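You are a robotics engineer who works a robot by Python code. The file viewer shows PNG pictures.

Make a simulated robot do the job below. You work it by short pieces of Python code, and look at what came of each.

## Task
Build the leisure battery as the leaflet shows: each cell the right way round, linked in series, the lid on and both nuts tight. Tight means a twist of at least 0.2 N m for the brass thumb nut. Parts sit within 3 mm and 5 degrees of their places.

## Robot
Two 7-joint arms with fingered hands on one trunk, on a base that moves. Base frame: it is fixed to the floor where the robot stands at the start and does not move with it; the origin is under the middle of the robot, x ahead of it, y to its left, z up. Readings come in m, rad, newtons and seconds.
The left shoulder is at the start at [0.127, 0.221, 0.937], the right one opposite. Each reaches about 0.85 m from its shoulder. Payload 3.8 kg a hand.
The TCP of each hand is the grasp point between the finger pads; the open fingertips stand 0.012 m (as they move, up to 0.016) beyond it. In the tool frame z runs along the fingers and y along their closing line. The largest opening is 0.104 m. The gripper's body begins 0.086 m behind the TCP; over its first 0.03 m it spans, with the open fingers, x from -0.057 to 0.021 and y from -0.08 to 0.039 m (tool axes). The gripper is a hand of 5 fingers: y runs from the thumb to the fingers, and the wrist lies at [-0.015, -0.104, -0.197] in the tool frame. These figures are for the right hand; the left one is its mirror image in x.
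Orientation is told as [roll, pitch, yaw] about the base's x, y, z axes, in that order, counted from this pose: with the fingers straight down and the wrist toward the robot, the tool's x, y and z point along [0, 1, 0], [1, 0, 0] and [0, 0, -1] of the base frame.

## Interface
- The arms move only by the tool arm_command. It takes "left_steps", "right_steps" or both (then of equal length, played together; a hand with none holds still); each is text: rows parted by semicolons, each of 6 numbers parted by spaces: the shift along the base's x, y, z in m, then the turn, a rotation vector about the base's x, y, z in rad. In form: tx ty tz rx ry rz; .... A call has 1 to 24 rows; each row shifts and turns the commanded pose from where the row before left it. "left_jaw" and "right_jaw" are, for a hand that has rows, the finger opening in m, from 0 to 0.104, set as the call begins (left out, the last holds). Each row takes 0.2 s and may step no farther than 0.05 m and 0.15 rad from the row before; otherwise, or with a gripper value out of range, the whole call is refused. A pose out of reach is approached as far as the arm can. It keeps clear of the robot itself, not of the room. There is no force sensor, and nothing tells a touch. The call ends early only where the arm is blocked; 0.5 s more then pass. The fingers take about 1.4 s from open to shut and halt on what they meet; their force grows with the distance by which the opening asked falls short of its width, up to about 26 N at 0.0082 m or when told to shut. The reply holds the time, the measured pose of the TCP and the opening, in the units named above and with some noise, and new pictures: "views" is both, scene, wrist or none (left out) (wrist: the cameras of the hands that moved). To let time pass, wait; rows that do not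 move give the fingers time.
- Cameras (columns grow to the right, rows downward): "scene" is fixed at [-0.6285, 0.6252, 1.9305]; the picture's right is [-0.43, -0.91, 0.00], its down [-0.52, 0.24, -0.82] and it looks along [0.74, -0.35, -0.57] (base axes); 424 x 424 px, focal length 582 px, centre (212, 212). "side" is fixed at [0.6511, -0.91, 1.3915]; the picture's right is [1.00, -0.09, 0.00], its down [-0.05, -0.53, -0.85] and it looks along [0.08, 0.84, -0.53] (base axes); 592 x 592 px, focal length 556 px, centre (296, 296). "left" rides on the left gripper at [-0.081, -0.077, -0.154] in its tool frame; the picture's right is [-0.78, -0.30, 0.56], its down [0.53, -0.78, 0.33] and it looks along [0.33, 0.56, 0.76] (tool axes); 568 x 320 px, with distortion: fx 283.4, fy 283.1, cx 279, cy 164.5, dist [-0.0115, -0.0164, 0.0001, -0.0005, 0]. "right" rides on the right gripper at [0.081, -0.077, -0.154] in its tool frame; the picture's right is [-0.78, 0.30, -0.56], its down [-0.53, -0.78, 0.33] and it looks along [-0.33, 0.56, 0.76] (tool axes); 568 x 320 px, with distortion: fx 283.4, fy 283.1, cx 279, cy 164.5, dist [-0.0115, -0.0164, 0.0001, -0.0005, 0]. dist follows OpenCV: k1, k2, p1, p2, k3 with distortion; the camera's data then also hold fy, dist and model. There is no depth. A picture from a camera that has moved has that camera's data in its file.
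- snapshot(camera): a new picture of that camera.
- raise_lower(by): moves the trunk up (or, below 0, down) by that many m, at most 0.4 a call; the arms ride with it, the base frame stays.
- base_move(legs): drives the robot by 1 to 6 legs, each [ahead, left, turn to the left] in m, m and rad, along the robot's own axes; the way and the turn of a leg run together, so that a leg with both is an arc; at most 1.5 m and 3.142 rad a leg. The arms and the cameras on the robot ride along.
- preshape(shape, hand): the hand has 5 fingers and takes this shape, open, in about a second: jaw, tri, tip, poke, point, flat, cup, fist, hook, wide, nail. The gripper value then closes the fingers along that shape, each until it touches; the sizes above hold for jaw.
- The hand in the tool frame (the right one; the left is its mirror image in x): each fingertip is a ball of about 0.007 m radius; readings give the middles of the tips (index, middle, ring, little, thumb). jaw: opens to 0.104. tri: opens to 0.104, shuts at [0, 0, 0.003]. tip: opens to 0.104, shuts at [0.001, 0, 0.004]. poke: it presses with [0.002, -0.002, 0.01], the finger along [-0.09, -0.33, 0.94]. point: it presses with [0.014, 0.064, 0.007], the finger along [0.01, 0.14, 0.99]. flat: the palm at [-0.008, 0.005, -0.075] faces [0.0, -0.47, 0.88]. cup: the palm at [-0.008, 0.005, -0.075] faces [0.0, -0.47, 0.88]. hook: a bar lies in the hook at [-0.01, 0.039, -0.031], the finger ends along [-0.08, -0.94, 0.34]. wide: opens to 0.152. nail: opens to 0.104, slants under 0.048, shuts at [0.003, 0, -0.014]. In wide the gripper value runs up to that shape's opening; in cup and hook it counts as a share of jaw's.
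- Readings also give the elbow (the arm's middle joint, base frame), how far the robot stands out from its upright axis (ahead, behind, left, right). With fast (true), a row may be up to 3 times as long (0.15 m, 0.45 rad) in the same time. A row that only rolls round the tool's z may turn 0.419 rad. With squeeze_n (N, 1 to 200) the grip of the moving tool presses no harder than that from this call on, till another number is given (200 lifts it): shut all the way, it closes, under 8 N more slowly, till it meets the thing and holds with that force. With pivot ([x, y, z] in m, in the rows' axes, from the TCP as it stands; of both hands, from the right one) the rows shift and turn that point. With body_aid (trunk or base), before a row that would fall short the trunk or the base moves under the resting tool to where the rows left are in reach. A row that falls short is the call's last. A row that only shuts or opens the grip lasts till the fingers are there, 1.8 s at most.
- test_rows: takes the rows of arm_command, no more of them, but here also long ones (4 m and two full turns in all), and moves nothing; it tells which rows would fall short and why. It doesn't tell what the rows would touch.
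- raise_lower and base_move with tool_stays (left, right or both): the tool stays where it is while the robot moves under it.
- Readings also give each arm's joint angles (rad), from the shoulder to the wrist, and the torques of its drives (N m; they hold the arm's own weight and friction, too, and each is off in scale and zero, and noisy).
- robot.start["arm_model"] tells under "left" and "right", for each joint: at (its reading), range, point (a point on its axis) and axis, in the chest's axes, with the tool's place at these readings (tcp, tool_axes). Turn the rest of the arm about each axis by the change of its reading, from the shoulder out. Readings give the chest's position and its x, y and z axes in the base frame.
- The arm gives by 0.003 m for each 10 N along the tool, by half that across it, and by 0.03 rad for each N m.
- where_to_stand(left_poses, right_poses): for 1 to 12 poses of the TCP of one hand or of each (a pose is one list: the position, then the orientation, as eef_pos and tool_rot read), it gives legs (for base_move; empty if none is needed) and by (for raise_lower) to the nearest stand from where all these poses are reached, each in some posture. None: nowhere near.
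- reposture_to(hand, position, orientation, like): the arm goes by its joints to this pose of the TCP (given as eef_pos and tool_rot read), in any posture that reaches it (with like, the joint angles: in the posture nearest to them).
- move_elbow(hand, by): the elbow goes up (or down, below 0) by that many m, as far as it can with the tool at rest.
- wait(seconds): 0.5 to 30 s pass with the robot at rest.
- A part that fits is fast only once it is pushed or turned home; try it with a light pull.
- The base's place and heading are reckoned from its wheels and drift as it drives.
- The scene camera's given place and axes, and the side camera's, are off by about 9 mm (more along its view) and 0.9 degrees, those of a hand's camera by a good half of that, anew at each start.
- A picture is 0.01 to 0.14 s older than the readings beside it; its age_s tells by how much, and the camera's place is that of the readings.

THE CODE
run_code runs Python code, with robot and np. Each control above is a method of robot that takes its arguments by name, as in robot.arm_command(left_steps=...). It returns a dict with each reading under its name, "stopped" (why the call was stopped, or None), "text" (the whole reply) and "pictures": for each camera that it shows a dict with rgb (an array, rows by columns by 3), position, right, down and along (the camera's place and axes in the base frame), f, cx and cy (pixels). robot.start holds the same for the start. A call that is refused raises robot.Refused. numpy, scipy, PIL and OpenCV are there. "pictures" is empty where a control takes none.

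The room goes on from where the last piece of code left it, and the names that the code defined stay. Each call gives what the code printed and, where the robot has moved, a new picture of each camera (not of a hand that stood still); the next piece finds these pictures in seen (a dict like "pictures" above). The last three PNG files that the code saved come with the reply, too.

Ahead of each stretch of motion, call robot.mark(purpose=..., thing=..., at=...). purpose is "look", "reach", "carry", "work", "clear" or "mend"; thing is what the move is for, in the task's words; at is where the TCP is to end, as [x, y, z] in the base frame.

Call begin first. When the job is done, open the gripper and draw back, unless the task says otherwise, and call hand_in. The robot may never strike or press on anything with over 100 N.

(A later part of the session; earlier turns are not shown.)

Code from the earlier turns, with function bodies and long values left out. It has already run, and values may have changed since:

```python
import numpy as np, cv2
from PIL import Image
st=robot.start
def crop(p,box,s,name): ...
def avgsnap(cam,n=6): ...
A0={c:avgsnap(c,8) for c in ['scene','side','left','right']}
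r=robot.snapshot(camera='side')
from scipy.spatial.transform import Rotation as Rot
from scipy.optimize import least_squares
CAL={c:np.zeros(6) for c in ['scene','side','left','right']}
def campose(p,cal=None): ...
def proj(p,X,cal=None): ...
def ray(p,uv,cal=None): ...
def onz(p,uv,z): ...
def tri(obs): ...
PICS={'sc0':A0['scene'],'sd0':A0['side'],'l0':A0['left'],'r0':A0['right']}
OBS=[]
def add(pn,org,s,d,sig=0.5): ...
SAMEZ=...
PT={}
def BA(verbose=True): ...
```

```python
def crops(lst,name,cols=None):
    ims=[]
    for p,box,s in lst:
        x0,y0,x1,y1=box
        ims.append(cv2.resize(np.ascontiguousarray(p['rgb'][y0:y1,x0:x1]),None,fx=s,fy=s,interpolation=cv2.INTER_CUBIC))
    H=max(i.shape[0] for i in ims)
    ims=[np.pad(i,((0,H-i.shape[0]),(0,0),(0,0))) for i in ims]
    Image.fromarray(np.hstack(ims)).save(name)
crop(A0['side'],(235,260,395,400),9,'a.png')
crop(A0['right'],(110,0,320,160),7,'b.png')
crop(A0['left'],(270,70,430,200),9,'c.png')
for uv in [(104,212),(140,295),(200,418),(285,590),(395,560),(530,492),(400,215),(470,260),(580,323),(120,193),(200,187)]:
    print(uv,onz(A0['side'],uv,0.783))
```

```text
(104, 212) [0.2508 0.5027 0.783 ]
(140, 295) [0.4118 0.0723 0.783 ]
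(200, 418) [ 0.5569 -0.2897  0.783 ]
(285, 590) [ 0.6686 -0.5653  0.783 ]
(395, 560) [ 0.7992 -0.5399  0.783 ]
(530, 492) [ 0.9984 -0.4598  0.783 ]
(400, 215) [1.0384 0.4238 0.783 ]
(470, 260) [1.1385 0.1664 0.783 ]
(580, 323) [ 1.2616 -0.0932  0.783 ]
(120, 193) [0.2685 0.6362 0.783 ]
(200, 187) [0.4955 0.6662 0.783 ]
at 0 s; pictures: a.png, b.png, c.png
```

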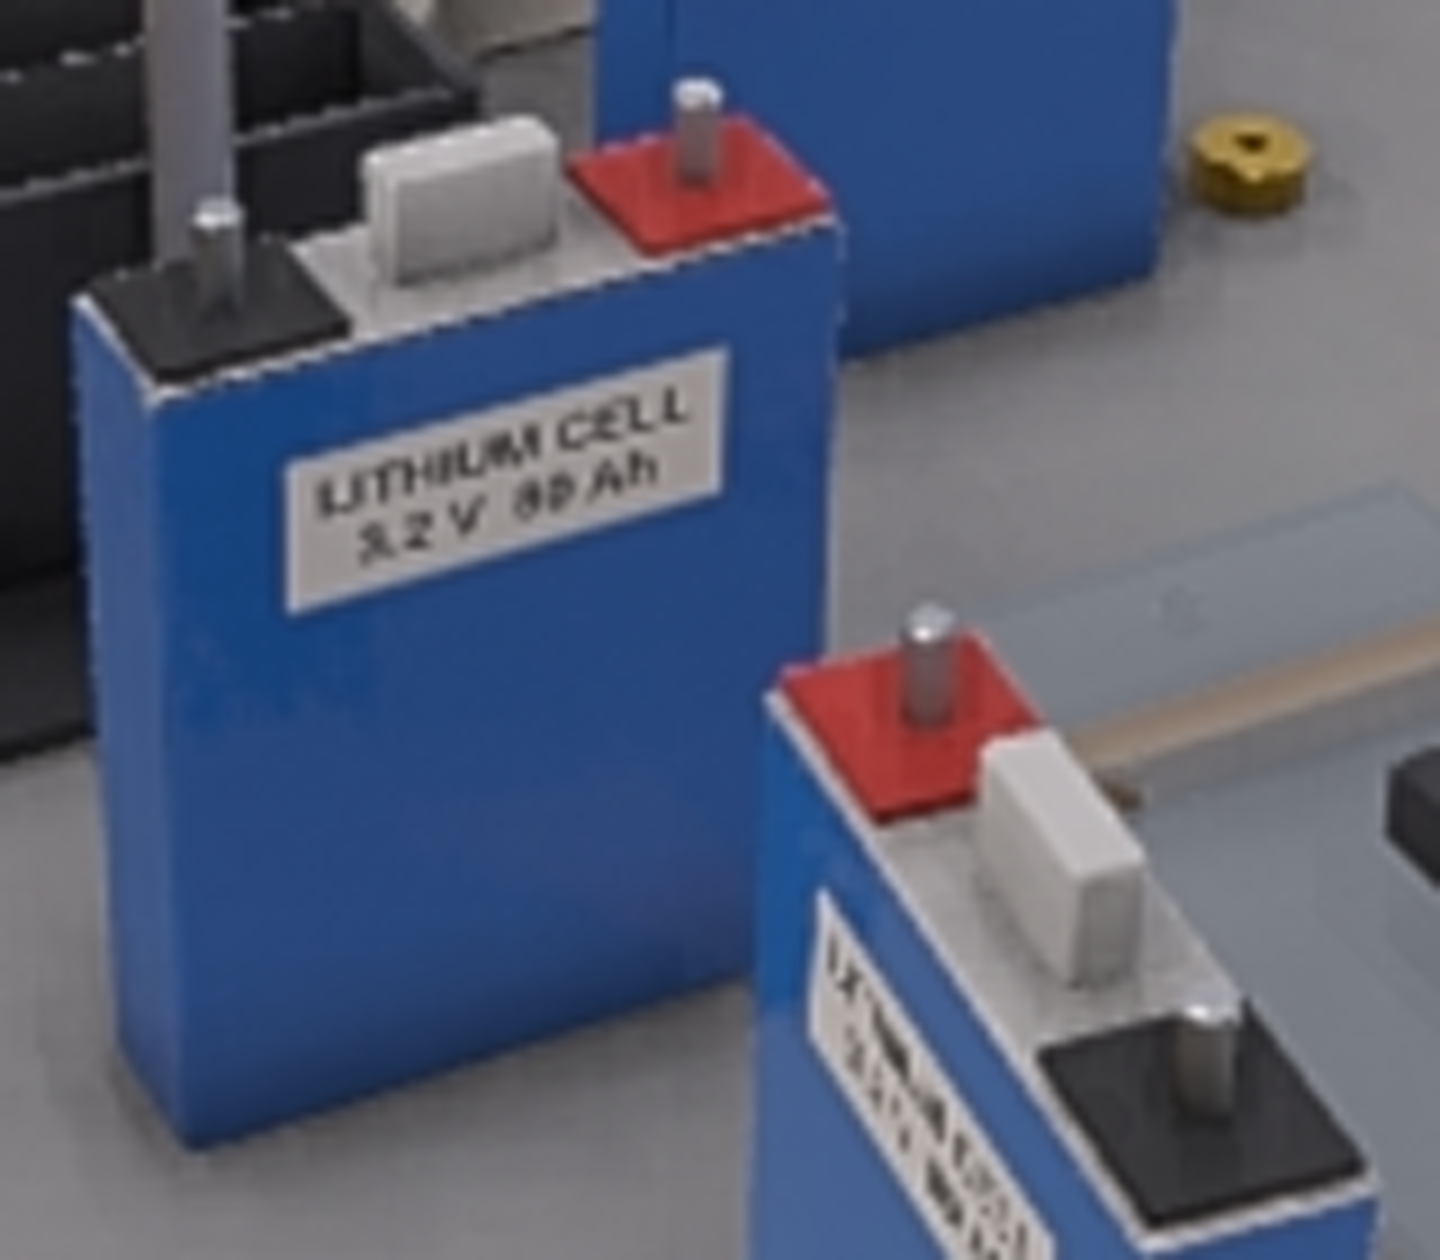

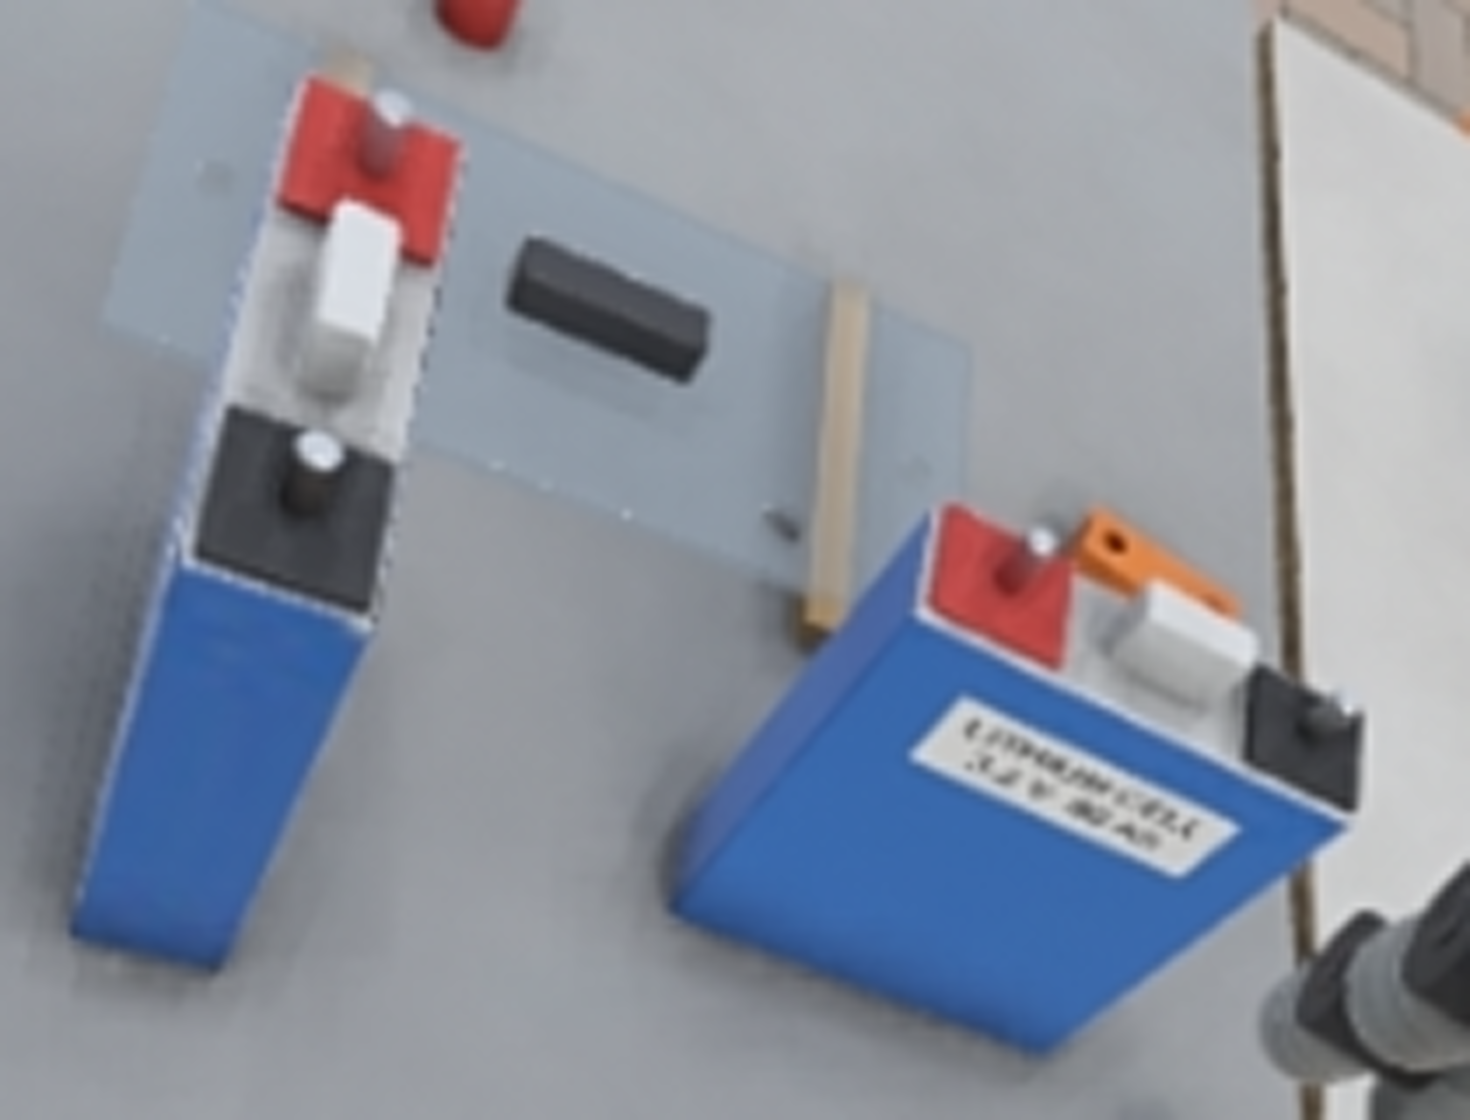

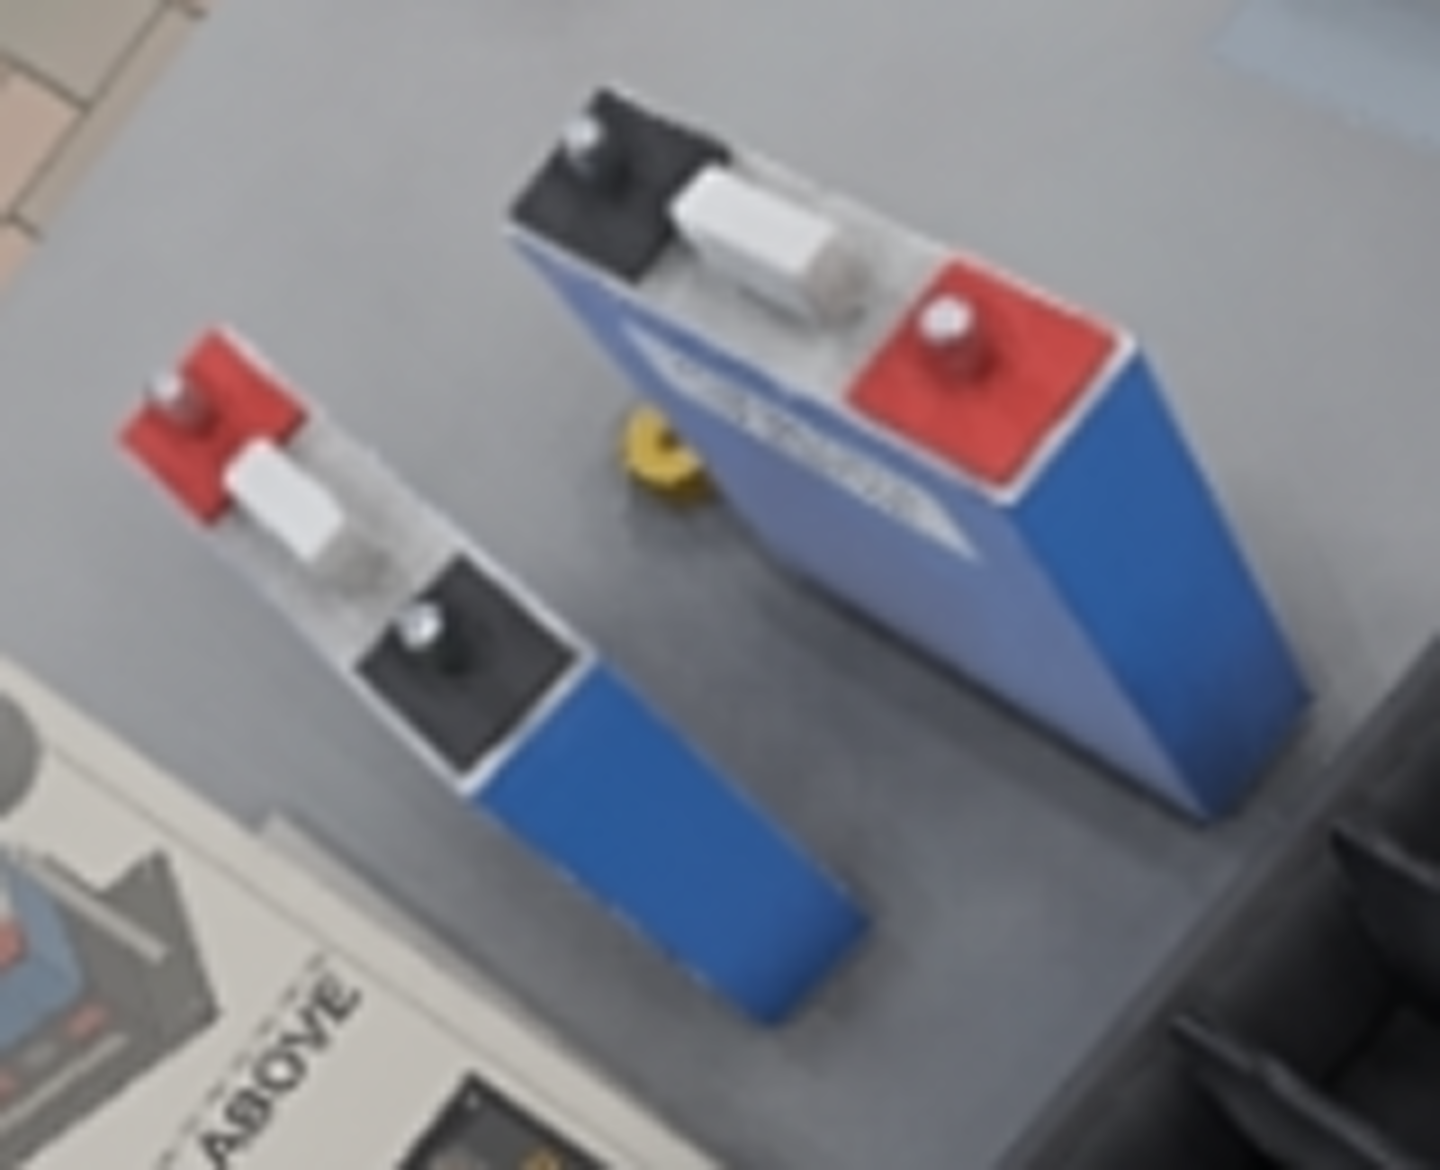

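```python
def Rz(a): return Rot.from_rotvec([0,0,a]).as_matrix()
PAR=dict(zt=0.783,cl=0.065,cw=0.018,ch=0.167,sh=0.182,ss=0.045,tl=0.016,tw=0.006,th=0.187,
  A_x=.8165,A_y=.1472,A_a=np.radians(16.2),B_x=.8056,B_y=.0485,B_a=np.radians(201.5),C_x=.6963,C_y=-.1878,C_a=np.radians(21.7),D_x=.7673,D_y=-.3726,D_a=np.radians(105),
  T_x=.6097,T_y=.041,T_a=np.radians(21.72),bu=.075,bv=.125,bz=.0084,pv=.112,pz=.2167,sz=.1953)
def loc(P,o,v):
    return np.array([P[o+'_x'],P[o+'_y'],P['zt']])+Rz(P[o+'_a'])@np.array(v,float)
MODEL={}
for o in 'ABCD':
    MODEL[o+'r']=lambda P,o=o: loc(P,o,[P['ss'],0,P['sh']])
    MODEL[o+'b']=lambda P,o=o: loc(P,o,[-P['ss'],0,P['sh']])
    for sx,a in((1,'p'),(-1,'m')):
        for sy,b in((1,'p'),(-1,'m')):
            MODEL[o+'t'+a+b]=lambda P,o=o,sx=sx,sy=sy: loc(P,o,[sx*P['cl'],sy*P['cw'],P['ch']])
            MODEL[o+'o'+a+b]=lambda P,o=o,sx=sx,sy=sy: loc(P,o,[sx*P['cl'],sy*P['cw'],0])
            MODEL[o+'g'+a+b]=lambda P,o=o,sx=sx,sy=sy: loc(P,o,[sx*P['tl'],sy*P['tw'],P['th']])
for n,su,sv in(('bBL',1,1),('bBR',1,-1),('bFL',-1,1),('bFR',-1,-1)):
    MODEL[n]=lambda P,su=su,sv=sv: loc(P,'T',[su*P['bu'],sv*P['bv'],P['bz']])
for n,sv in(('L',1),('R',-1)):
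    MODEL['p'+n]=lambda P,sv=sv: loc(P,'T',[0,sv*P['pv'],P['pz']])
    MODEL['s'+n]=lambda P,sv=sv: loc(P,'T',[0,sv*P['pv'],P['sz']])
OBS[:]=[o for o in OBS if not ((o[0]=='sd0' and o[1] in('Cr','Cb','Dr','Db')) or (o[0]=='r0' and o[1] in('Cr','Cb','Dr')) or (o[0]=='l0' and o[1] in('Ar','Ab','Br','Bb')))]
add('sd0',(235,260),9,dict(Ctmp=(75,302),Ctmm=(157,403),Ctpm=(842,218),Comm=(192,1150),Comp=(118,1030),Cgmp=(364,160),Cgmm=(388,180),Cgpm=(560,135),Cgpp=(535,114),Cb=(217,213),Cr=(699,94),
   Dtpp=(767,698),Dtmp=(1140,1250),Dtmm=(1378,1190),Dr=(930,622),Db=(1208,1013),Dgpp=(980,745),Dgpm=(1055,730),Dgmm=(1146,862),Dgmp=(1080,880)))
add('r0',(110,0),7,dict(Ctmp=(183,562),Ctmm=(372,628),Comp=(72,936),Comm=(220,970),Cr=(392,106),Cb=(319,450),Dtpp=(917,612),Dtpm=(935,510),Dtmp=(1350,822),Dopp=(670,908),Domp=(1045,1055),Dr=(1042,541)))
add('l0',(270,70),9,dict(Btpm=(1005,503),Btpp=(1138,343),Btmm=(503,230),Bopm=(1208,826),Bopp=(1313,700),Br=(945,318),Bb=(581,133),Atmp=(466,795),Atmm=(598,657),Aomp=(768,1028),Aomm=(872,922),Ar=(168,388),Ab=(421,624)))
SAMEZ=[['L1a','L1b','L2a','L2b','L3a','L3b'],['capR','capK'],['nutA','nutB']]
PRI={}
EXTRA=[]
def BA(verbose=True,pts=True):
    names=sorted({o[1] for o in OBS if o[1] not in MODEL}); cams=list(CAL); pk=list(PAR)
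    for n in names:
        if n not in PT:
            ob=[(PICS[o[0]],o[2]) for o in OBS if o[1]==n]
            PT[n]=tri(ob) if len(ob)>1 else onz(ob[0][0],ob[0][1],0.8)
    x0=np.concatenate([CAL[c] for c in cams]+[[PAR[k] for k in pk]]+[PT[n] for n in names])
    n0=6*len(cams); n1=n0+len(pk)
    byp={}
    for i,o in enumerate(OBS): byp.setdefault(o[0],[]).append(i)
    used=sorted({o[1] for o in OBS if o[1] in MODEL})
    def un(x):
        return {c:x[6*i:6*i+6] for i,c in enumerate(cams)},dict(zip(pk,x[n0:n1])),{n:x[n1+3*i:n1+3+3*i] for i,n in enumerate(names)}
    def f(x):
        C,P,Q=un(x)
        for n in used: Q[n]=MODEL[n](P)
        E=np.zeros((len(OBS),2))
        for pn,ix in byp.items():
            p=PICS[pn]; X=np.array([Q[OBS[i][1]] for i in ix])
            if 'warp' in p: X=p['warp'](P,X)
            E[ix]=(proj(p,X,C[p['cam']])-np.array([OBS[i][2] for i in ix]))/np.array([OBS[i][3] for i in ix])[:,None]
        r=list(E.ravel())
        for c in cams:
            s=np.array([.006,.006,.012,.009,.009,.009]) if c in('scene','side') else np.array([.003,.003,.005,.005,.005,.005])
            r+=list(C[c]/s)
        for g in SAMEZ:
            g=[n for n in g if n in Q]; z=np.array([Q[n][2] for n in g]); r+=list((z-z.mean())/0.0003)
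        for k,(m,s) in PRI.items(): r.append((P[k]-m)/s)
        for e in EXTRA: r+=list(e(C,P,Q))
        r+=list((x[n0:]-x0[n0:])/0.3)
        return np.array(r)
    s=least_squares(f,x0,loss='soft_l1',f_scale=2,x_scale=0.001,max_nfev=40)
    C,P,Q=un(s.x); CAL.update(C); PT.update(Q); PAR.update(P)
    for n in MODEL: PT[n]=MODEL[n](PAR)
    cov=np.linalg.pinv(s.jac.T@s.jac); sd=np.sqrt(np.diag(cov))
    if verbose:
        for i,c in enumerate(cams): print(c,CAL[c],sd[6*i:6*i+6])
        print('; '.join('%s %.4f(%.4f)'%(k,PAR[k],sd[n0+i]) if not k.endswith('_a') else '%s %.2fdeg(%.2f)'%(k,np.degrees(PAR[k]),np.degrees(sd[n0+i])) for i,k in enumerate(pk)))
        if pts:
            for i,n in enumerate(names): print(n,PT[n],sd[n1+3*i:n1+3+3*i])
        for i,o in enumerate(OBS):
            e=s.fun[2*i:2*i+2]*o[3]
            if np.linalg.norm(e)>1.0: print('res',o[0],o[1],e)
        print('rms',np.sqrt(np.mean(s.fun[:2*len(OBS)]**2)))
BA()
def overlay(p,box,s,name,lines=(),pts=(),gain=1.0,ret=False):
    x0,y0,x1,y1=box
    im=cv2.resize(np.ascontiguousarray(p['rgb'][y0:y1,x0:x1]),None,fx=s,fy=s,interpolation=cv2.INTER_CUBIC)
    if gain!=1: im=(255*(im/255.)**(1/gain)).astype(np.uint8)
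    im=np.ascontiguousarray(im)
    T=lambda X:(proj(p,X)-[x0,y0])*s-0.5
    for L in lines:
        col=(0,255,0)
        if isinstance(L,tuple): L,col=L
        L=np.array(L); L=np.vstack([np.linspace(a,b,5) for a,b in zip(L[:-1],L[1:])])
        cv2.polylines(im,[np.round(T(L)*16).astype(np.int32)],False,col,1,cv2.LINE_AA,4)
    for X in pts:
        u=T(np.array(X)); cv2.drawMarker(im,(int(round(u[0])),int(round(u[1]))),(255,0,255),cv2.MARKER_CROSS,11,1)
    if ret: return im
    Image.fromarray(im).save(name)
def TT(u,v,z): return loc(PAR,'T',[u,v,z])
def toT(X): return Rz(-PAR['T_a'])@(np.array(X)-TT(0,0,0))
# tray corners
a=tri([(A0['left'],(330+158/5,90+668/5)),(A0['side'],(140+441/4,160+286/4))]);print(toT(a))
a=tri([(A0['left'],(330+523/5,90+229/5)),(A0['scene'],(130+435/5,140+386/5)),(A0['side'],(140+593/4,160+443/4))]);print(toT(a))
a=tri([(A0['left'],(330+1020/5,90+488/5)),(A0['right'],(52/5,365/5)),(A0['side'],(140+303/4,160+510/4))]);print(toT(a))
```

```text
scene [ 0.0016  0.0002  0.0002  0.0015 -0.0032 -0.0051] [0.0046 0.0043 0.0091 0.0022 0.0026 0.0029]
side [ 0.0002  0.0003 -0.0028 -0.0058 -0.0068 -0.0081] [0.0038 0.0034 0.0054 0.0018 0.0029 0.0019]
left [-0.001  -0.0044 -0.001  -0.0027  0.0005  0.0047] [0.0024 0.0027 0.0031 0.0022 0.0019 0.0026]
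right [-0.0039  0.0019 -0.0016  0.0019 -0.0025  0.0041] [0.0028 0.0024 0.003  0.0028 0.0024 0.0029]
zt 0.7818(0.0044); cl 0.0641(0.0004); cw 0.0172(0.0002); ch 0.1614(0.0012); sh 0.1827(0.0014); ss 0.0451(0.0004); tl 0.0160(0.0003); tw 0.0051(0.0003); th 0.1836(0.0014); A_x 0.8189(0.0037); A_y 0.1488(0.0032); A_a 15.84deg(0.50); B_x 0.8075(0.0036); B_y 0.0490(0.0029); B_a 201.56deg(0.39); C_x 0.6976(0.0031); C_y -0.1868(0.0027); C_a 21.91deg(0.33); D_x 0.7685(0.0033); D_y -0.3712(0.0031); D_a 105.30deg(0.31); T_x 0.6111(0.0029); T_y 0.0423(0.0027); T_a 21.73deg(0.19); bu 0.0749(0.0006); bv 0.1248(0.0009); bz 0.0082(0.0011); pv 0.1119(0.0008); pz 0.2172(0.0017); sz 0.1957(0.0016)
L1a [0.4362 0.2751 0.8018] [0.0032 0.0036 0.0043]
L1b [0.4404 0.2315 0.8018] [0.0031 0.0034 0.0043]
L2a [1.1163 0.0607 0.8019] [0.0053 0.0035 0.0043]
L2b [1.0914 0.0247 0.8019] [0.0052 0.0035 0.0043]
L3a [ 0.9619 -0.3762  0.8018] [0.0044 0.0035 0.0043]
L3b [ 0.9662 -0.4201  0.8019] [0.0044 0.0037 0.0043]
capK [ 0.7502 -0.4953  0.8229] [0.0034 0.0036 0.0042]
capR [ 0.9903 -0.1057  0.8228] [0.0045 0.0031 0.0042]
nutA [0.5397 0.3351 0.792 ] [0.0034 0.0039 0.0045]
nutB [0.9034 0.0975 0.7919] [0.0042 0.0033 0.0045]
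res sc0 Dr [ 0.1695 -1.0672]
rms 0.5259729146188856
[0.0714 0.091  0.0968]
[ 0.0718 -0.0923  0.0956]
[-0.0709 -0.0915  0.0978]
at 0 s; pictures: none, as the robot has not moved
```

```python
def rect(f,a,b,z,cu=0,cv=0): return [f(cu+sx*a,cv+sy*b,z) for sx,sy in((1,1),(1,-1),(-1,-1),(-1,1),(1,1))]
lines=[rect(TT,.0715,.0915,.096)]+[(rect(TT,.065,.018,.096,0,v),(255,255,0)) for v in(.066,.022,-.022,-.066)]+[(rect(TT,.065,.018,.006,0,v),(255,0,0)) for v in(.066,.022,-.022,-.066)]
overlay(A0['left'],(350,120,550,310),6,'a.png',lines,gain=2)
overlay(A0['side'],(170,215,310,355),8,'b.png',lines[:5],gain=2)
zt=PAR['zt']
# leaflet corners
print('leaf top right',tri([(A0['scene'],(757/6,160+50/6)),(A0['side'],(200+856/6,90+307/6)),(A0['left'],(140+492/5,100+103/5))]))
print('leaf top left',tri([(A0['scene'],(8/6,160+415/6)),(A0['side'],(200+352/6,90+55/6))]))
print('leaf bot right',tri([(A0['side'],(200+492/6,90+1032/6)),(A0['left'],(140+1097/5,100+535/5))]))
print('leaf bot left',onz(A0['scene'],(308/6,160+1030/6),zt))
# lid
print('lid BL',tri([(A0['side'],(290+402/4,260+214/4)),(A0['left'],(260+725/5,378/5))]))
print('lid FL',tri([(A0['right'],(110+103/7,320/7)),(A0['left'],(260+1018/5,497/5))]))
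print('lid BR',tri([(A0['right'],(110+970/7,342/7)),(A0['side'],(290+785/4,260+552/4))]))
for nm,uv in dict(FR=(510,660),hL=(303,270),hR=(623,574),tR=(452,540)).items(): print(nm,onz(A0['side'],(290+uv[0]/4,260+uv[1]/4),zt+.014))
print('handle',tri([(A0['right'],(110+527/7,240/7)),(A0['side'],(290+430/4,260+329/4)),(A0['left'],(260+1001/5,190/5))]))
for p,uv in [('right',(10,177)),('right',(100,190)),('left',(330+1190/5,90+950/5)),('left',(330+1005/5,90+1145/5)),('scene',(130+490/5,140+880/5)),('scene',(95,423))]:
    print('edge',onz(A0[p],uv,zt))
```

```text
leaf top right [0.8426 0.2228 1.0439]
leaf top left [0.6789 0.6073 1.0446]
leaf bot right [0.7057 0.1614 0.7957]
leaf bot left [0.5403 0.5508 0.7818]
lid BL [ 0.9023 -0.0588  0.7991]
lid FL [ 0.7804 -0.1058  0.7994]
lid BR [ 0.9998 -0.2972  0.7989]
FR [ 0.8789 -0.3426  0.7958]
hL [ 0.8491 -0.0946  0.7958]
hR [ 0.9343 -0.3017  0.7958]
tR [ 0.8734 -0.2778  0.7958]
handle [ 0.8867 -0.1723  0.8173]
edge [ 0.4893 -0.1214  0.7818]
edge [ 0.531  -0.2249  0.7818]
edge [ 0.4646 -0.0494  0.7818]
edge [0.4386 0.0201 0.7818]
edge [0.3959 0.0977 0.7818]
edge [0.2181 0.521  0.7818]
at 0 s; pictures: a.png, b.png
```

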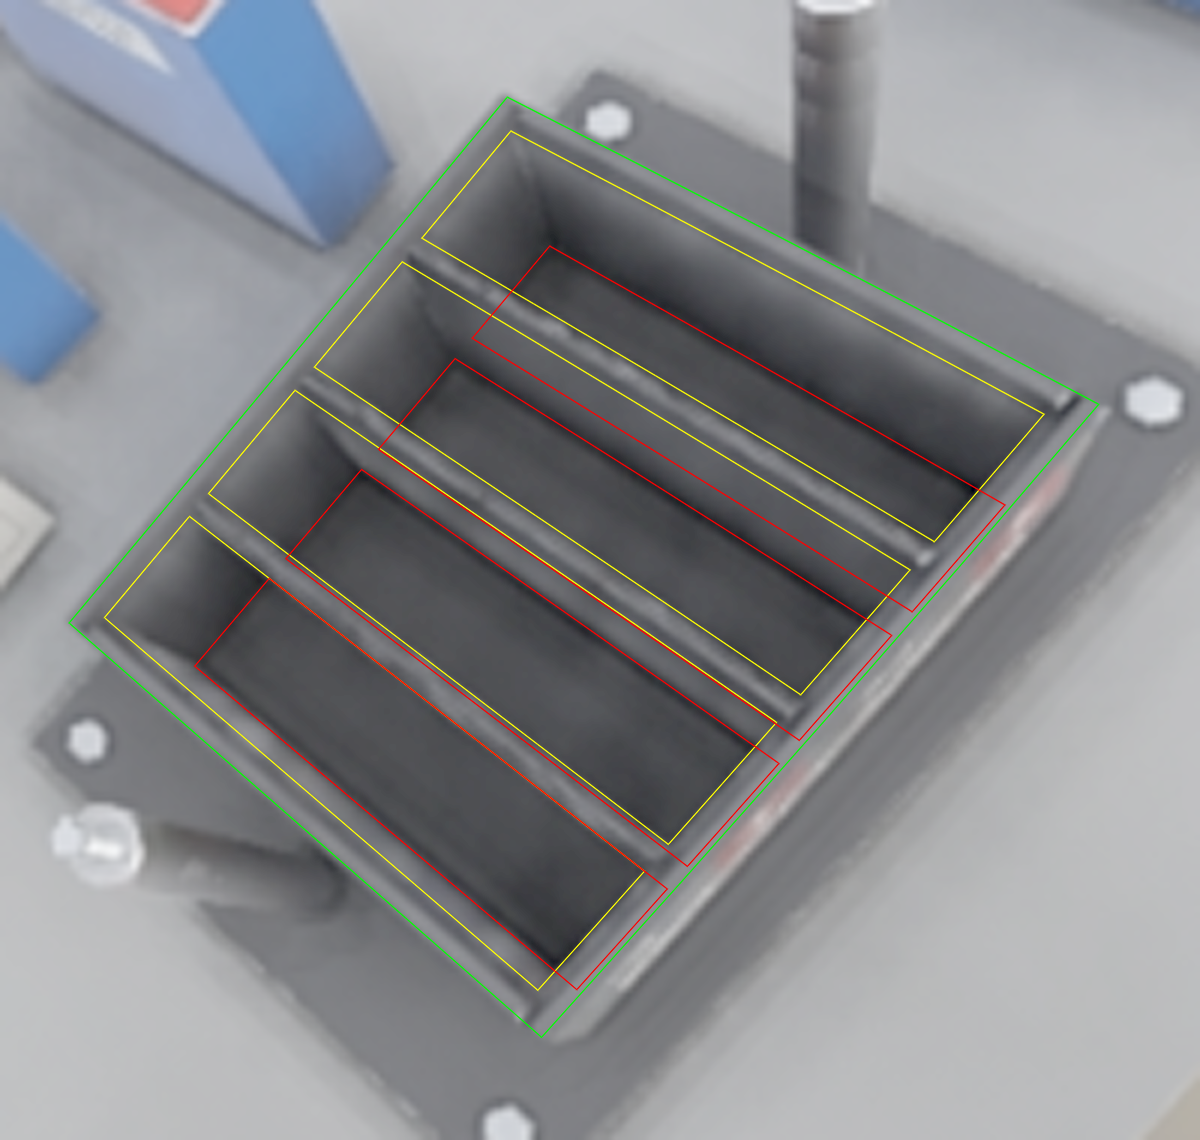

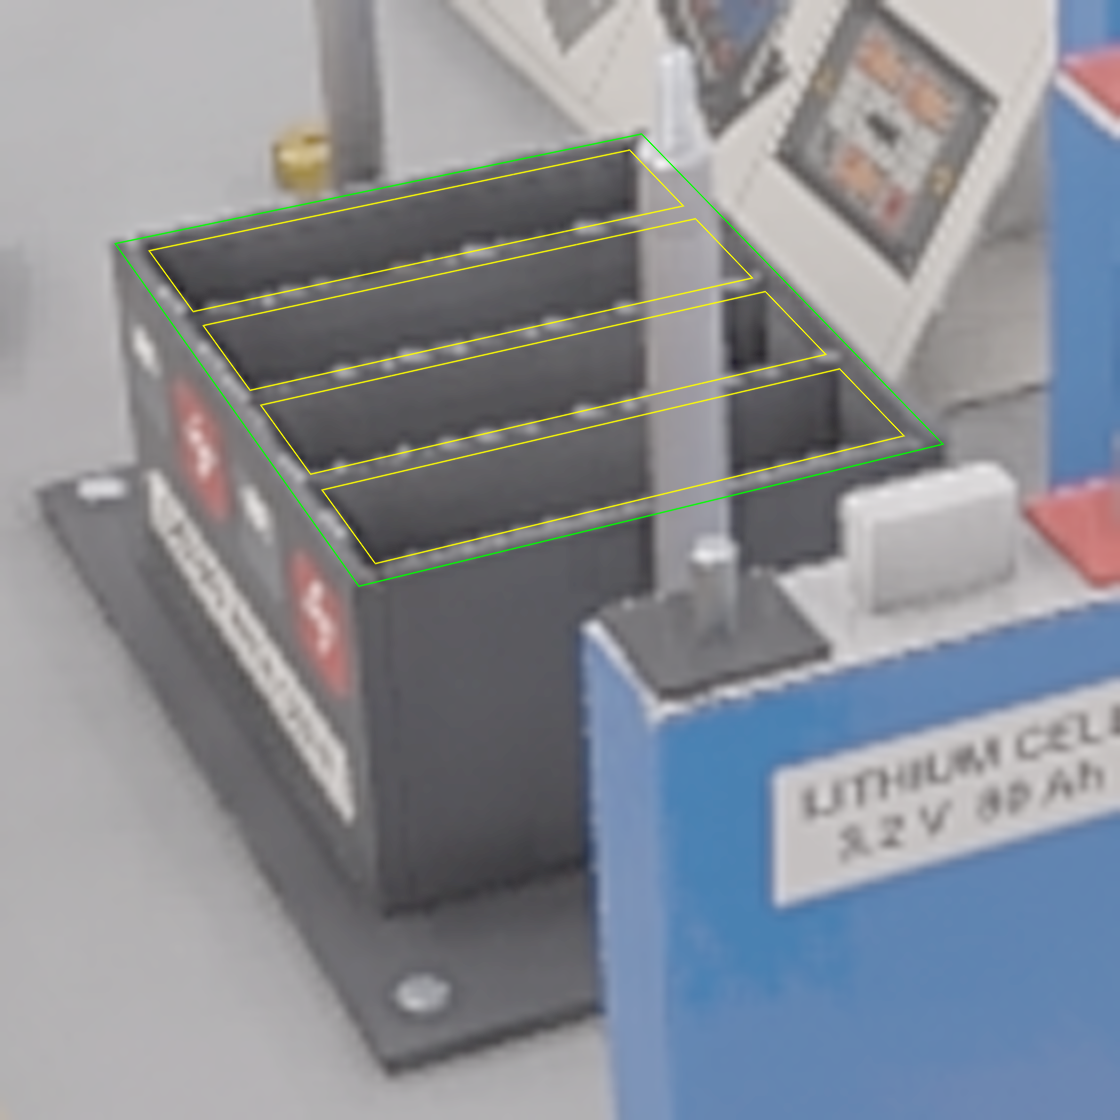

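```python
R0=np.array([[0,1,0],[1,0,0],[0,0,-1.]]).T
def Rtool(rpy): return Rot.from_euler('xyz',rpy).as_matrix()@R0
def rpy_of(R): return Rot.from_matrix(R@R0.T).as_euler('xyz')
d=np.radians
def pose(p,yaw,pitch=0,roll=0): return [float(x) for x in list(p)+[d(roll),d(pitch),d(yaw)]]
zg=zt+0.175
tests={
 'A right':dict(right_poses=[pose([.819,.149,zg],105.8),pose([.819,.149,zg+.12],105.8)]),
 'A left':dict(left_poses=[pose([.819,.149,zg],-74.2),pose([.819,.149,zg+.12],-74.2)]),
 'B right':dict(right_poses=[pose([.807,.049,zg],111.6),pose([.807,.049,zg+.12],111.6)]),
 'B left':dict(left_poses=[pose([.807,.049,zg],-68.4),pose([.807,.049,zg+.12],-68.4)]),
 'C right':dict(right_poses=[pose([.698,-.187,zg],111.9),pose([.698,-.187,zg+.12],111.9),pose(TT(0,.066,.3),111.7)]),
 'D right':dict(right_poses=[pose([.768,-.371,zg],15.3),pose([.768,-.371,zg+.12],15.3),pose(TT(0,-.066,.3),111.7)]),
 'L2 left':dict(left_poses=[pose([1.104,.043,zt+.012],-35)]),
 'L2 right':dict(right_poses=[pose([1.104,.043,zt+.012],-35)]),
 'L3 right':dict(right_poses=[pose([.964,-.398,zt+.012],5.6)]),
 'L1 left':dict(left_poses=[pose([.438,.253,zt+.012],5.6)]),
 'capR right':dict(right_poses=[pose([.99,-.106,zt+.012],10)]),
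 'lid right':dict(right_poses=[pose([.89,-.2,zt+.03],22)]),
}
for k,v in tests.items():
    r=robot.where_to_stand(**v); print(k,r['text'])
for uv in [(163,422),(175,420),(107,490),(60,585)]: print(uv,onz(A0['side'],uv,0.0))
for uv in [(178,238),(212,240)]: print(uv,onz(A0['right'],uv,0.0))
crop(A0['side'],(0,200,300,592),3,'a.png')
crop(A0['right'],(100,160,380,320),4,'b.png')
crop(A0['scene'],(180,160,424,424),4,'c.png')
```

```text
A right legs: [[0.3, 0.0, 0.0], [0.0, 0.0, 0.524]]
by: 0.1
A left legs: [[0.3, 0.0, 0.0]]
by: 0.1
B right legs: [[0.3, 0.0, 0.0], [0.0, 0.0, 0.262]]
by: 0.1
B left legs: [[0.3, 0.0, 0.0]]
by: 0.1
C right legs: [[0.225, 0.0, 0.0]]
by: 0.1
D right legs: [[0.225, 0.0, 0.0]]
by: 0.1
L2 left legs: [[0.3, -0.075, 0.0], [0.0, 0.0, -1.047]]
by: 0.1
L2 right legs: [[0.3, -0.075, 0.0], [0.0, 0.0, 1.571]]
by: 0.1
L3 right legs: [[0.225, -0.075, 0.0], [0.0, 0.0, 0.262]]
by: 0.0
L1 left legs: []
by: 0.1
capR right legs: [[0.225, 0.0, 0.0], [0.0, 0.0, 0.262]]
by: 0.0
lid right legs: [[0.225, -0.075, 0.0]]
by: 0.0
(163, 422) [0.3128 0.5004 0.    ]
(175, 420) [0.353  0.5068 0.    ]
(107, 490) [0.1784 0.2288 0.    ]
(60, 585) [ 0.118  -0.0606  0.    ]
(178, 238) [ 0.7053 -0.5108  0.    ]
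(212, 240) [ 0.7648 -0.6538  0.    ]
at 0 s; pictures: scene, side, a.png, b.png, c.png
```

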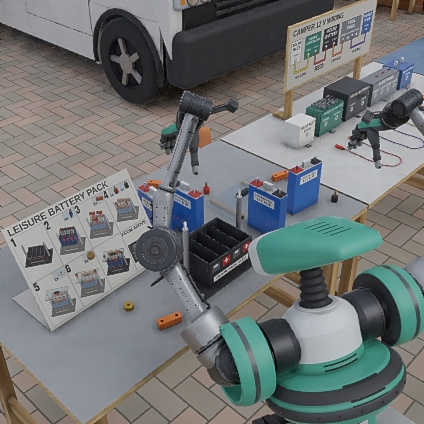

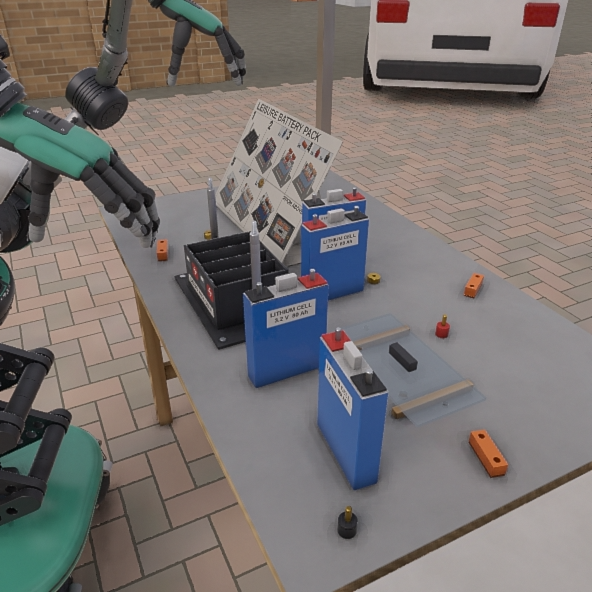

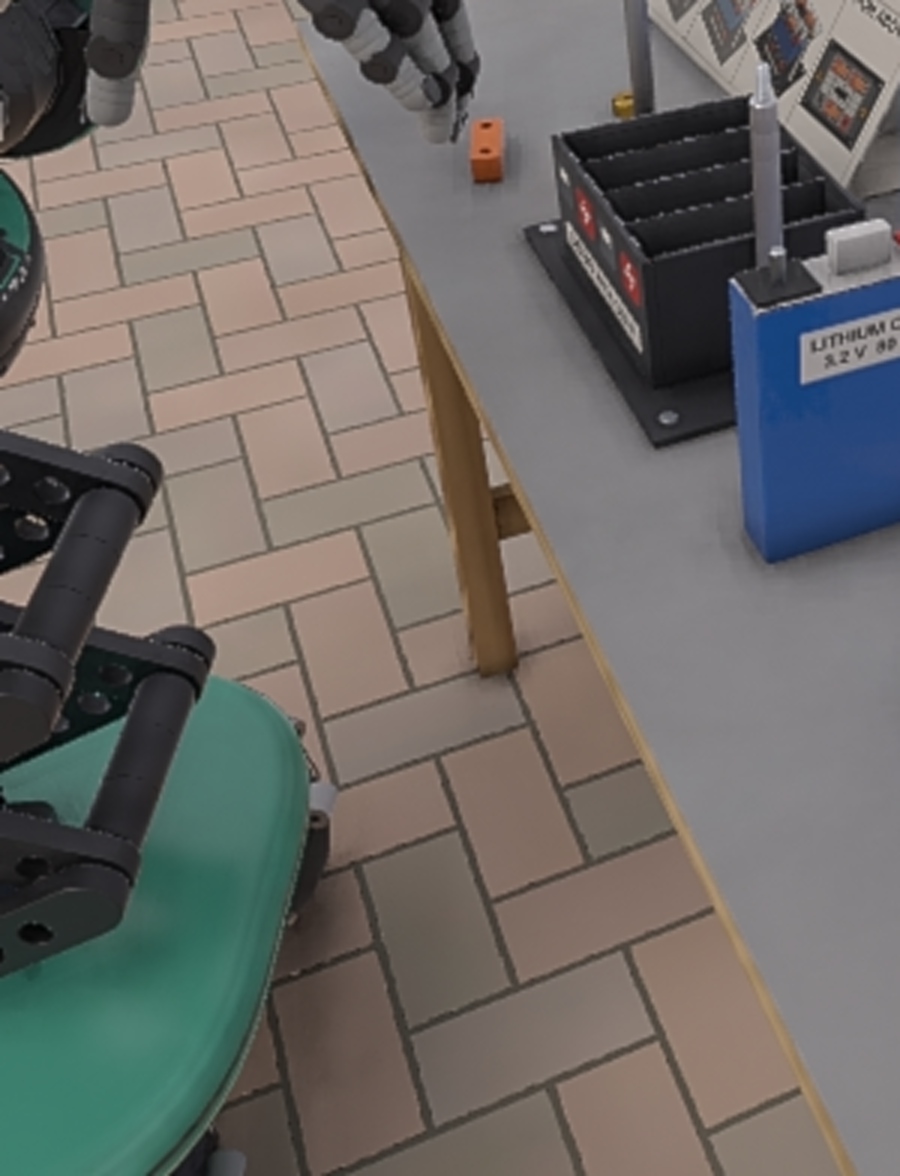

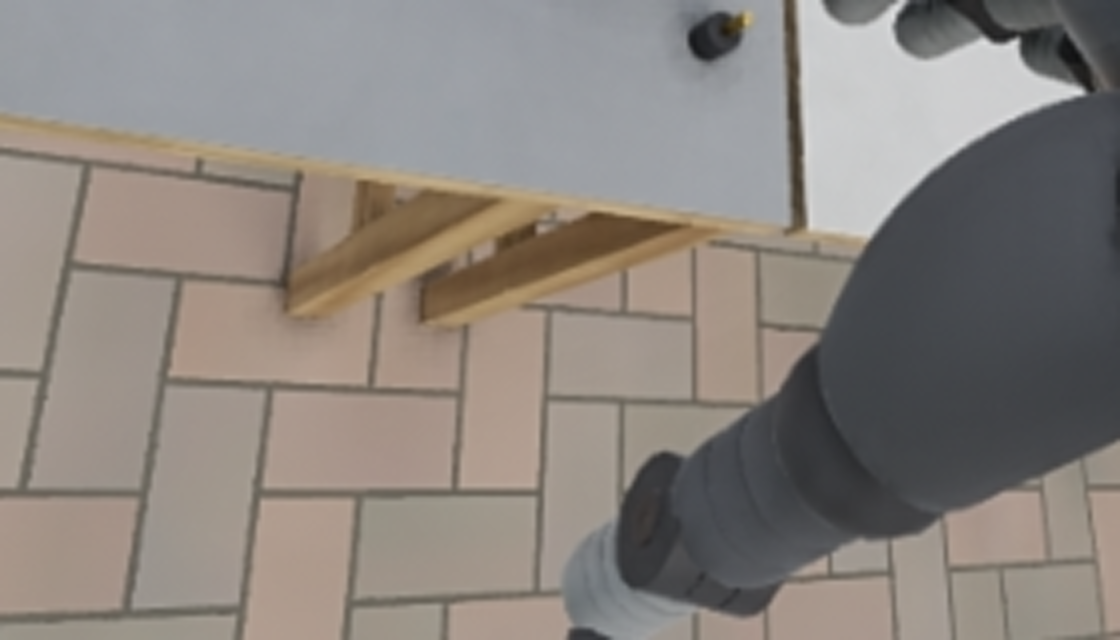

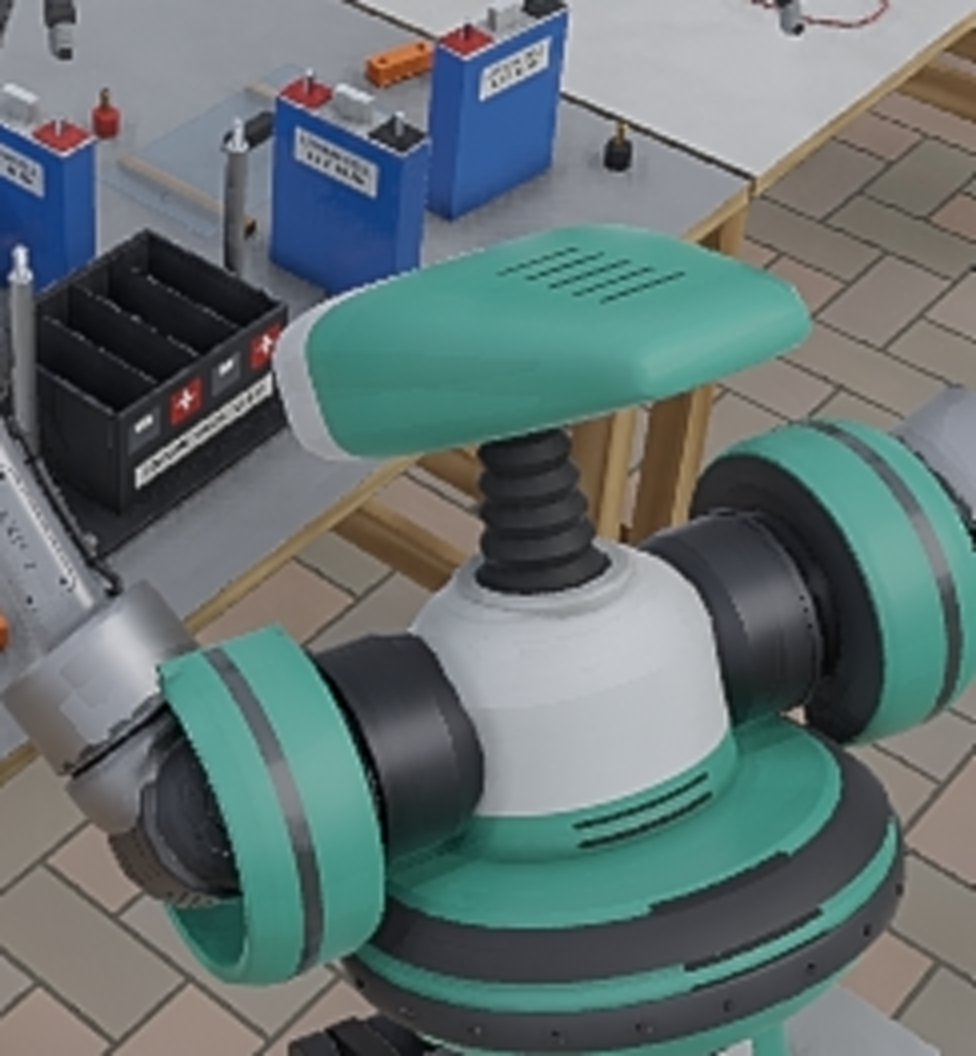

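```python
AM=st['arm_model']
def skew(a): return np.array([[0,-a[2],a[1]],[a[2],0,-a[0]],[-a[1],a[0],0]])
ARM={}
for h in('left','right'):
    m=AM[h]; ax=np.array(m['axis']); ax/=np.linalg.norm(ax,axis=1)[:,None]
    ARM[h]=dict(at=np.array(m['at']),lim=np.array(m['range']),pt=np.array(m['point']),ax=ax,K=[skew(a) for a in ax],tcp=np.array(m['tcp']),R=np.array(m['tool_axes']).T)
    ARM[h]['K2']=[K@K for K in ARM[h]['K']]
I3=np.eye(3)
def fk(h,q):
    m=ARM[h]; R=I3; t=np.zeros(3); ps=[];axs=[]
    dq=q-m['at']; s=np.sin(dq); c=np.cos(dq)
    for i in range(7):
        ps.append(R@m['pt'][i]+t); axs.append(R@m['ax'][i])
        Ri=I3+s[i]*m['K'][i]+(1-c[i])*m['K2'][i]
        t=t+R@(m['pt'][i]-Ri@m['pt'][i]); R=R@Ri
    return R@m['tcp']+t,R@m['R'],np.array(ps),np.array(axs)
def logR(R):
    v=np.array([R[2,1]-R[1,2],R[0,2]-R[2,0],R[1,0]-R[0,1]])/2; s=np.linalg.norm(v); c=(np.trace(R)-1)/2
    return v*(np.arctan2(s,c)/s) if s>1e-8 else v
def ik(h,p,R,q0,it=60,mar=0.03):
    m=ARM[h]; lo=m['lim'][:,0]+mar; hi=m['lim'][:,1]-mar; q=np.clip(q0,lo,hi)
    for k in range(it):
        pp,RR,ps,axs=fk(h,q); e=np.r_[p-pp,0.25*logR(R@RR.T)]
        n=np.linalg.norm(e)
        if n<2e-4: break
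        if n>0.1: e*=0.1/n
        J=np.vstack([np.cross(axs,pp-ps).T,0.25*axs.T])
        for _ in range(3):
            dq=J.T@np.linalg.solve(J@J.T+4e-4*np.eye(6),e)
            b=((q<=lo)&(dq<0))|((q>=hi)&(dq>0))
            if not b.any(): break
            J[:,b]=0
        q=np.clip(q+dq,lo,hi)
    return q,n,ps
def chest_of(r): return np.array(r['chest position']),np.array(r['chest axes']).T
cp,cR=chest_of(st)
for h in ARM:
    p,R,ps,_=fk(h,np.array(st[h+'_joint angles'])); print(cp+cR@p,st[h+'_eef_pos'],rpy_of(cR@R)); print(cp+ps@cR.T)
def ony(p,uv,y):
    t,dd=ray(p,uv); return t+dd*(y-t[1])/dd[1]
print('knee up',ony(A0['side'],(54,357),0.09),'knee low',ony(A0['side'],(71,417),0.09),'chest front',ony(A0['side'],(14,285),0.03),'base front',ony(A0['side'],(103,465),0.1))
for nm,X in dict(L1=(PT['L1a']+PT['L1b'])/2,L2=(PT['L2a']+PT['L2b'])/2,L3=(PT['L3a']+PT['L3b'])/2,capR=PT['capR'],capK=PT['capK'],nutA=PT['nutA'],nutB=PT['nutB'],origin=[0,0,0],leg1=[.335,.505,0],leg2=[.7,-.51,0],edge=[.4893,-.1214,0]).items(): print(nm,toT(X))
print(robot.test_rows(right_steps='0.2 0.17 -0.17 0 0 1.95')['text'])
print(robot.test_rows(left_steps='0.22 -0.08 -0.2 0 0 -1.2')['text'])
```

```text
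[0.5756 0.1338 1.1894] [0.5757, 0.1324, 1.1878] [-0.0004  0.0006  0.0006]
[[0.1268 0.1523 0.938 ]
 [0.1268 0.2214 0.938 ]
 [0.1917 0.2515 0.9886]
 [0.3413 0.2975 1.1232]
 [0.3962 0.2645 1.2114]
 [0.4713 0.1488 1.3868]
 [0.5043 0.1488 1.3428]]
[ 0.4783 -0.3607  1.1361] [0.4789, -0.3605, 1.1334] [0.0005 0.0003 0.001 ]
[[ 0.1268 -0.1518  0.9379]
 [ 0.1268 -0.2208  0.9379]
 [ 0.1234 -0.2936  0.9867]
 [ 0.1373 -0.4528  1.1175]
 [ 0.2115 -0.4453  1.1971]
 [ 0.3739 -0.376   1.3333]
 [ 0.407  -0.3759  1.2893]]
knee up [0.2005 0.09   0.6199] knee low [0.1991 0.09   0.4379] chest front [0.1931 0.03   0.8425] base front [0.2387 0.1    0.2547]
L1 [-0.0824  0.26    0.02  ]
L2 [ 0.4579 -0.182   0.02  ]
L3 [ 0.1648 -0.5398  0.02  ]
capR [ 0.2975 -0.2778  0.0409]
capK [-0.0698 -0.5509  0.041 ]
nutA [0.0421 0.2984 0.0102]
nutB [ 0.292  -0.0569  0.0101]
origin [-0.5833  0.187  -0.7818]
leg1 [-0.0851  0.5321 -0.7818]
leg2 [-0.1219 -0.5459 -0.7818]
edge [-0.1737 -0.1069 -0.7818]
right hand would fall short: row 1 (row 1: joint 2 at its end (1 is at the shoulder); short by 0.059 m and 0.367 rad; no clear posture reaches the last pose from here; it does with the base 0.1 m ahead and 0.0 to the left; it does with the tool turned by [0.192, -0.489, 0.0] rad about the base axes; with body_aid the robot looks for a place from which the rows are in reach)
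right fingertips at the last pose, as now bent (base frame): [[0.652, -0.14, 0.961], [0.667, -0.132, 0.96], [0.683, -0.126, 0.964], [0.698, -0.122, 0.983], [0.701, -0.246, 0.962]]
left hand would fall short: row 1 (row 1: the arm is stretched; short by 0.096 m and 0.367 rad; no clear posture reaches the last pose from here; it does with the base 0.2 m ahead and 0.0 to the left; with body_aid the robot looks for a place from which the rows are in reach)
left fingertips at the last pose, as now bent (base frame): [[0.811, -0.003, 0.985], [0.827, 0.002, 0.984], [0.844, 0.008, 0.988], [0.856, 0.016, 1.007], [0.774, 0.108, 0.986]]
at 0 s; pictures: scene, side
```

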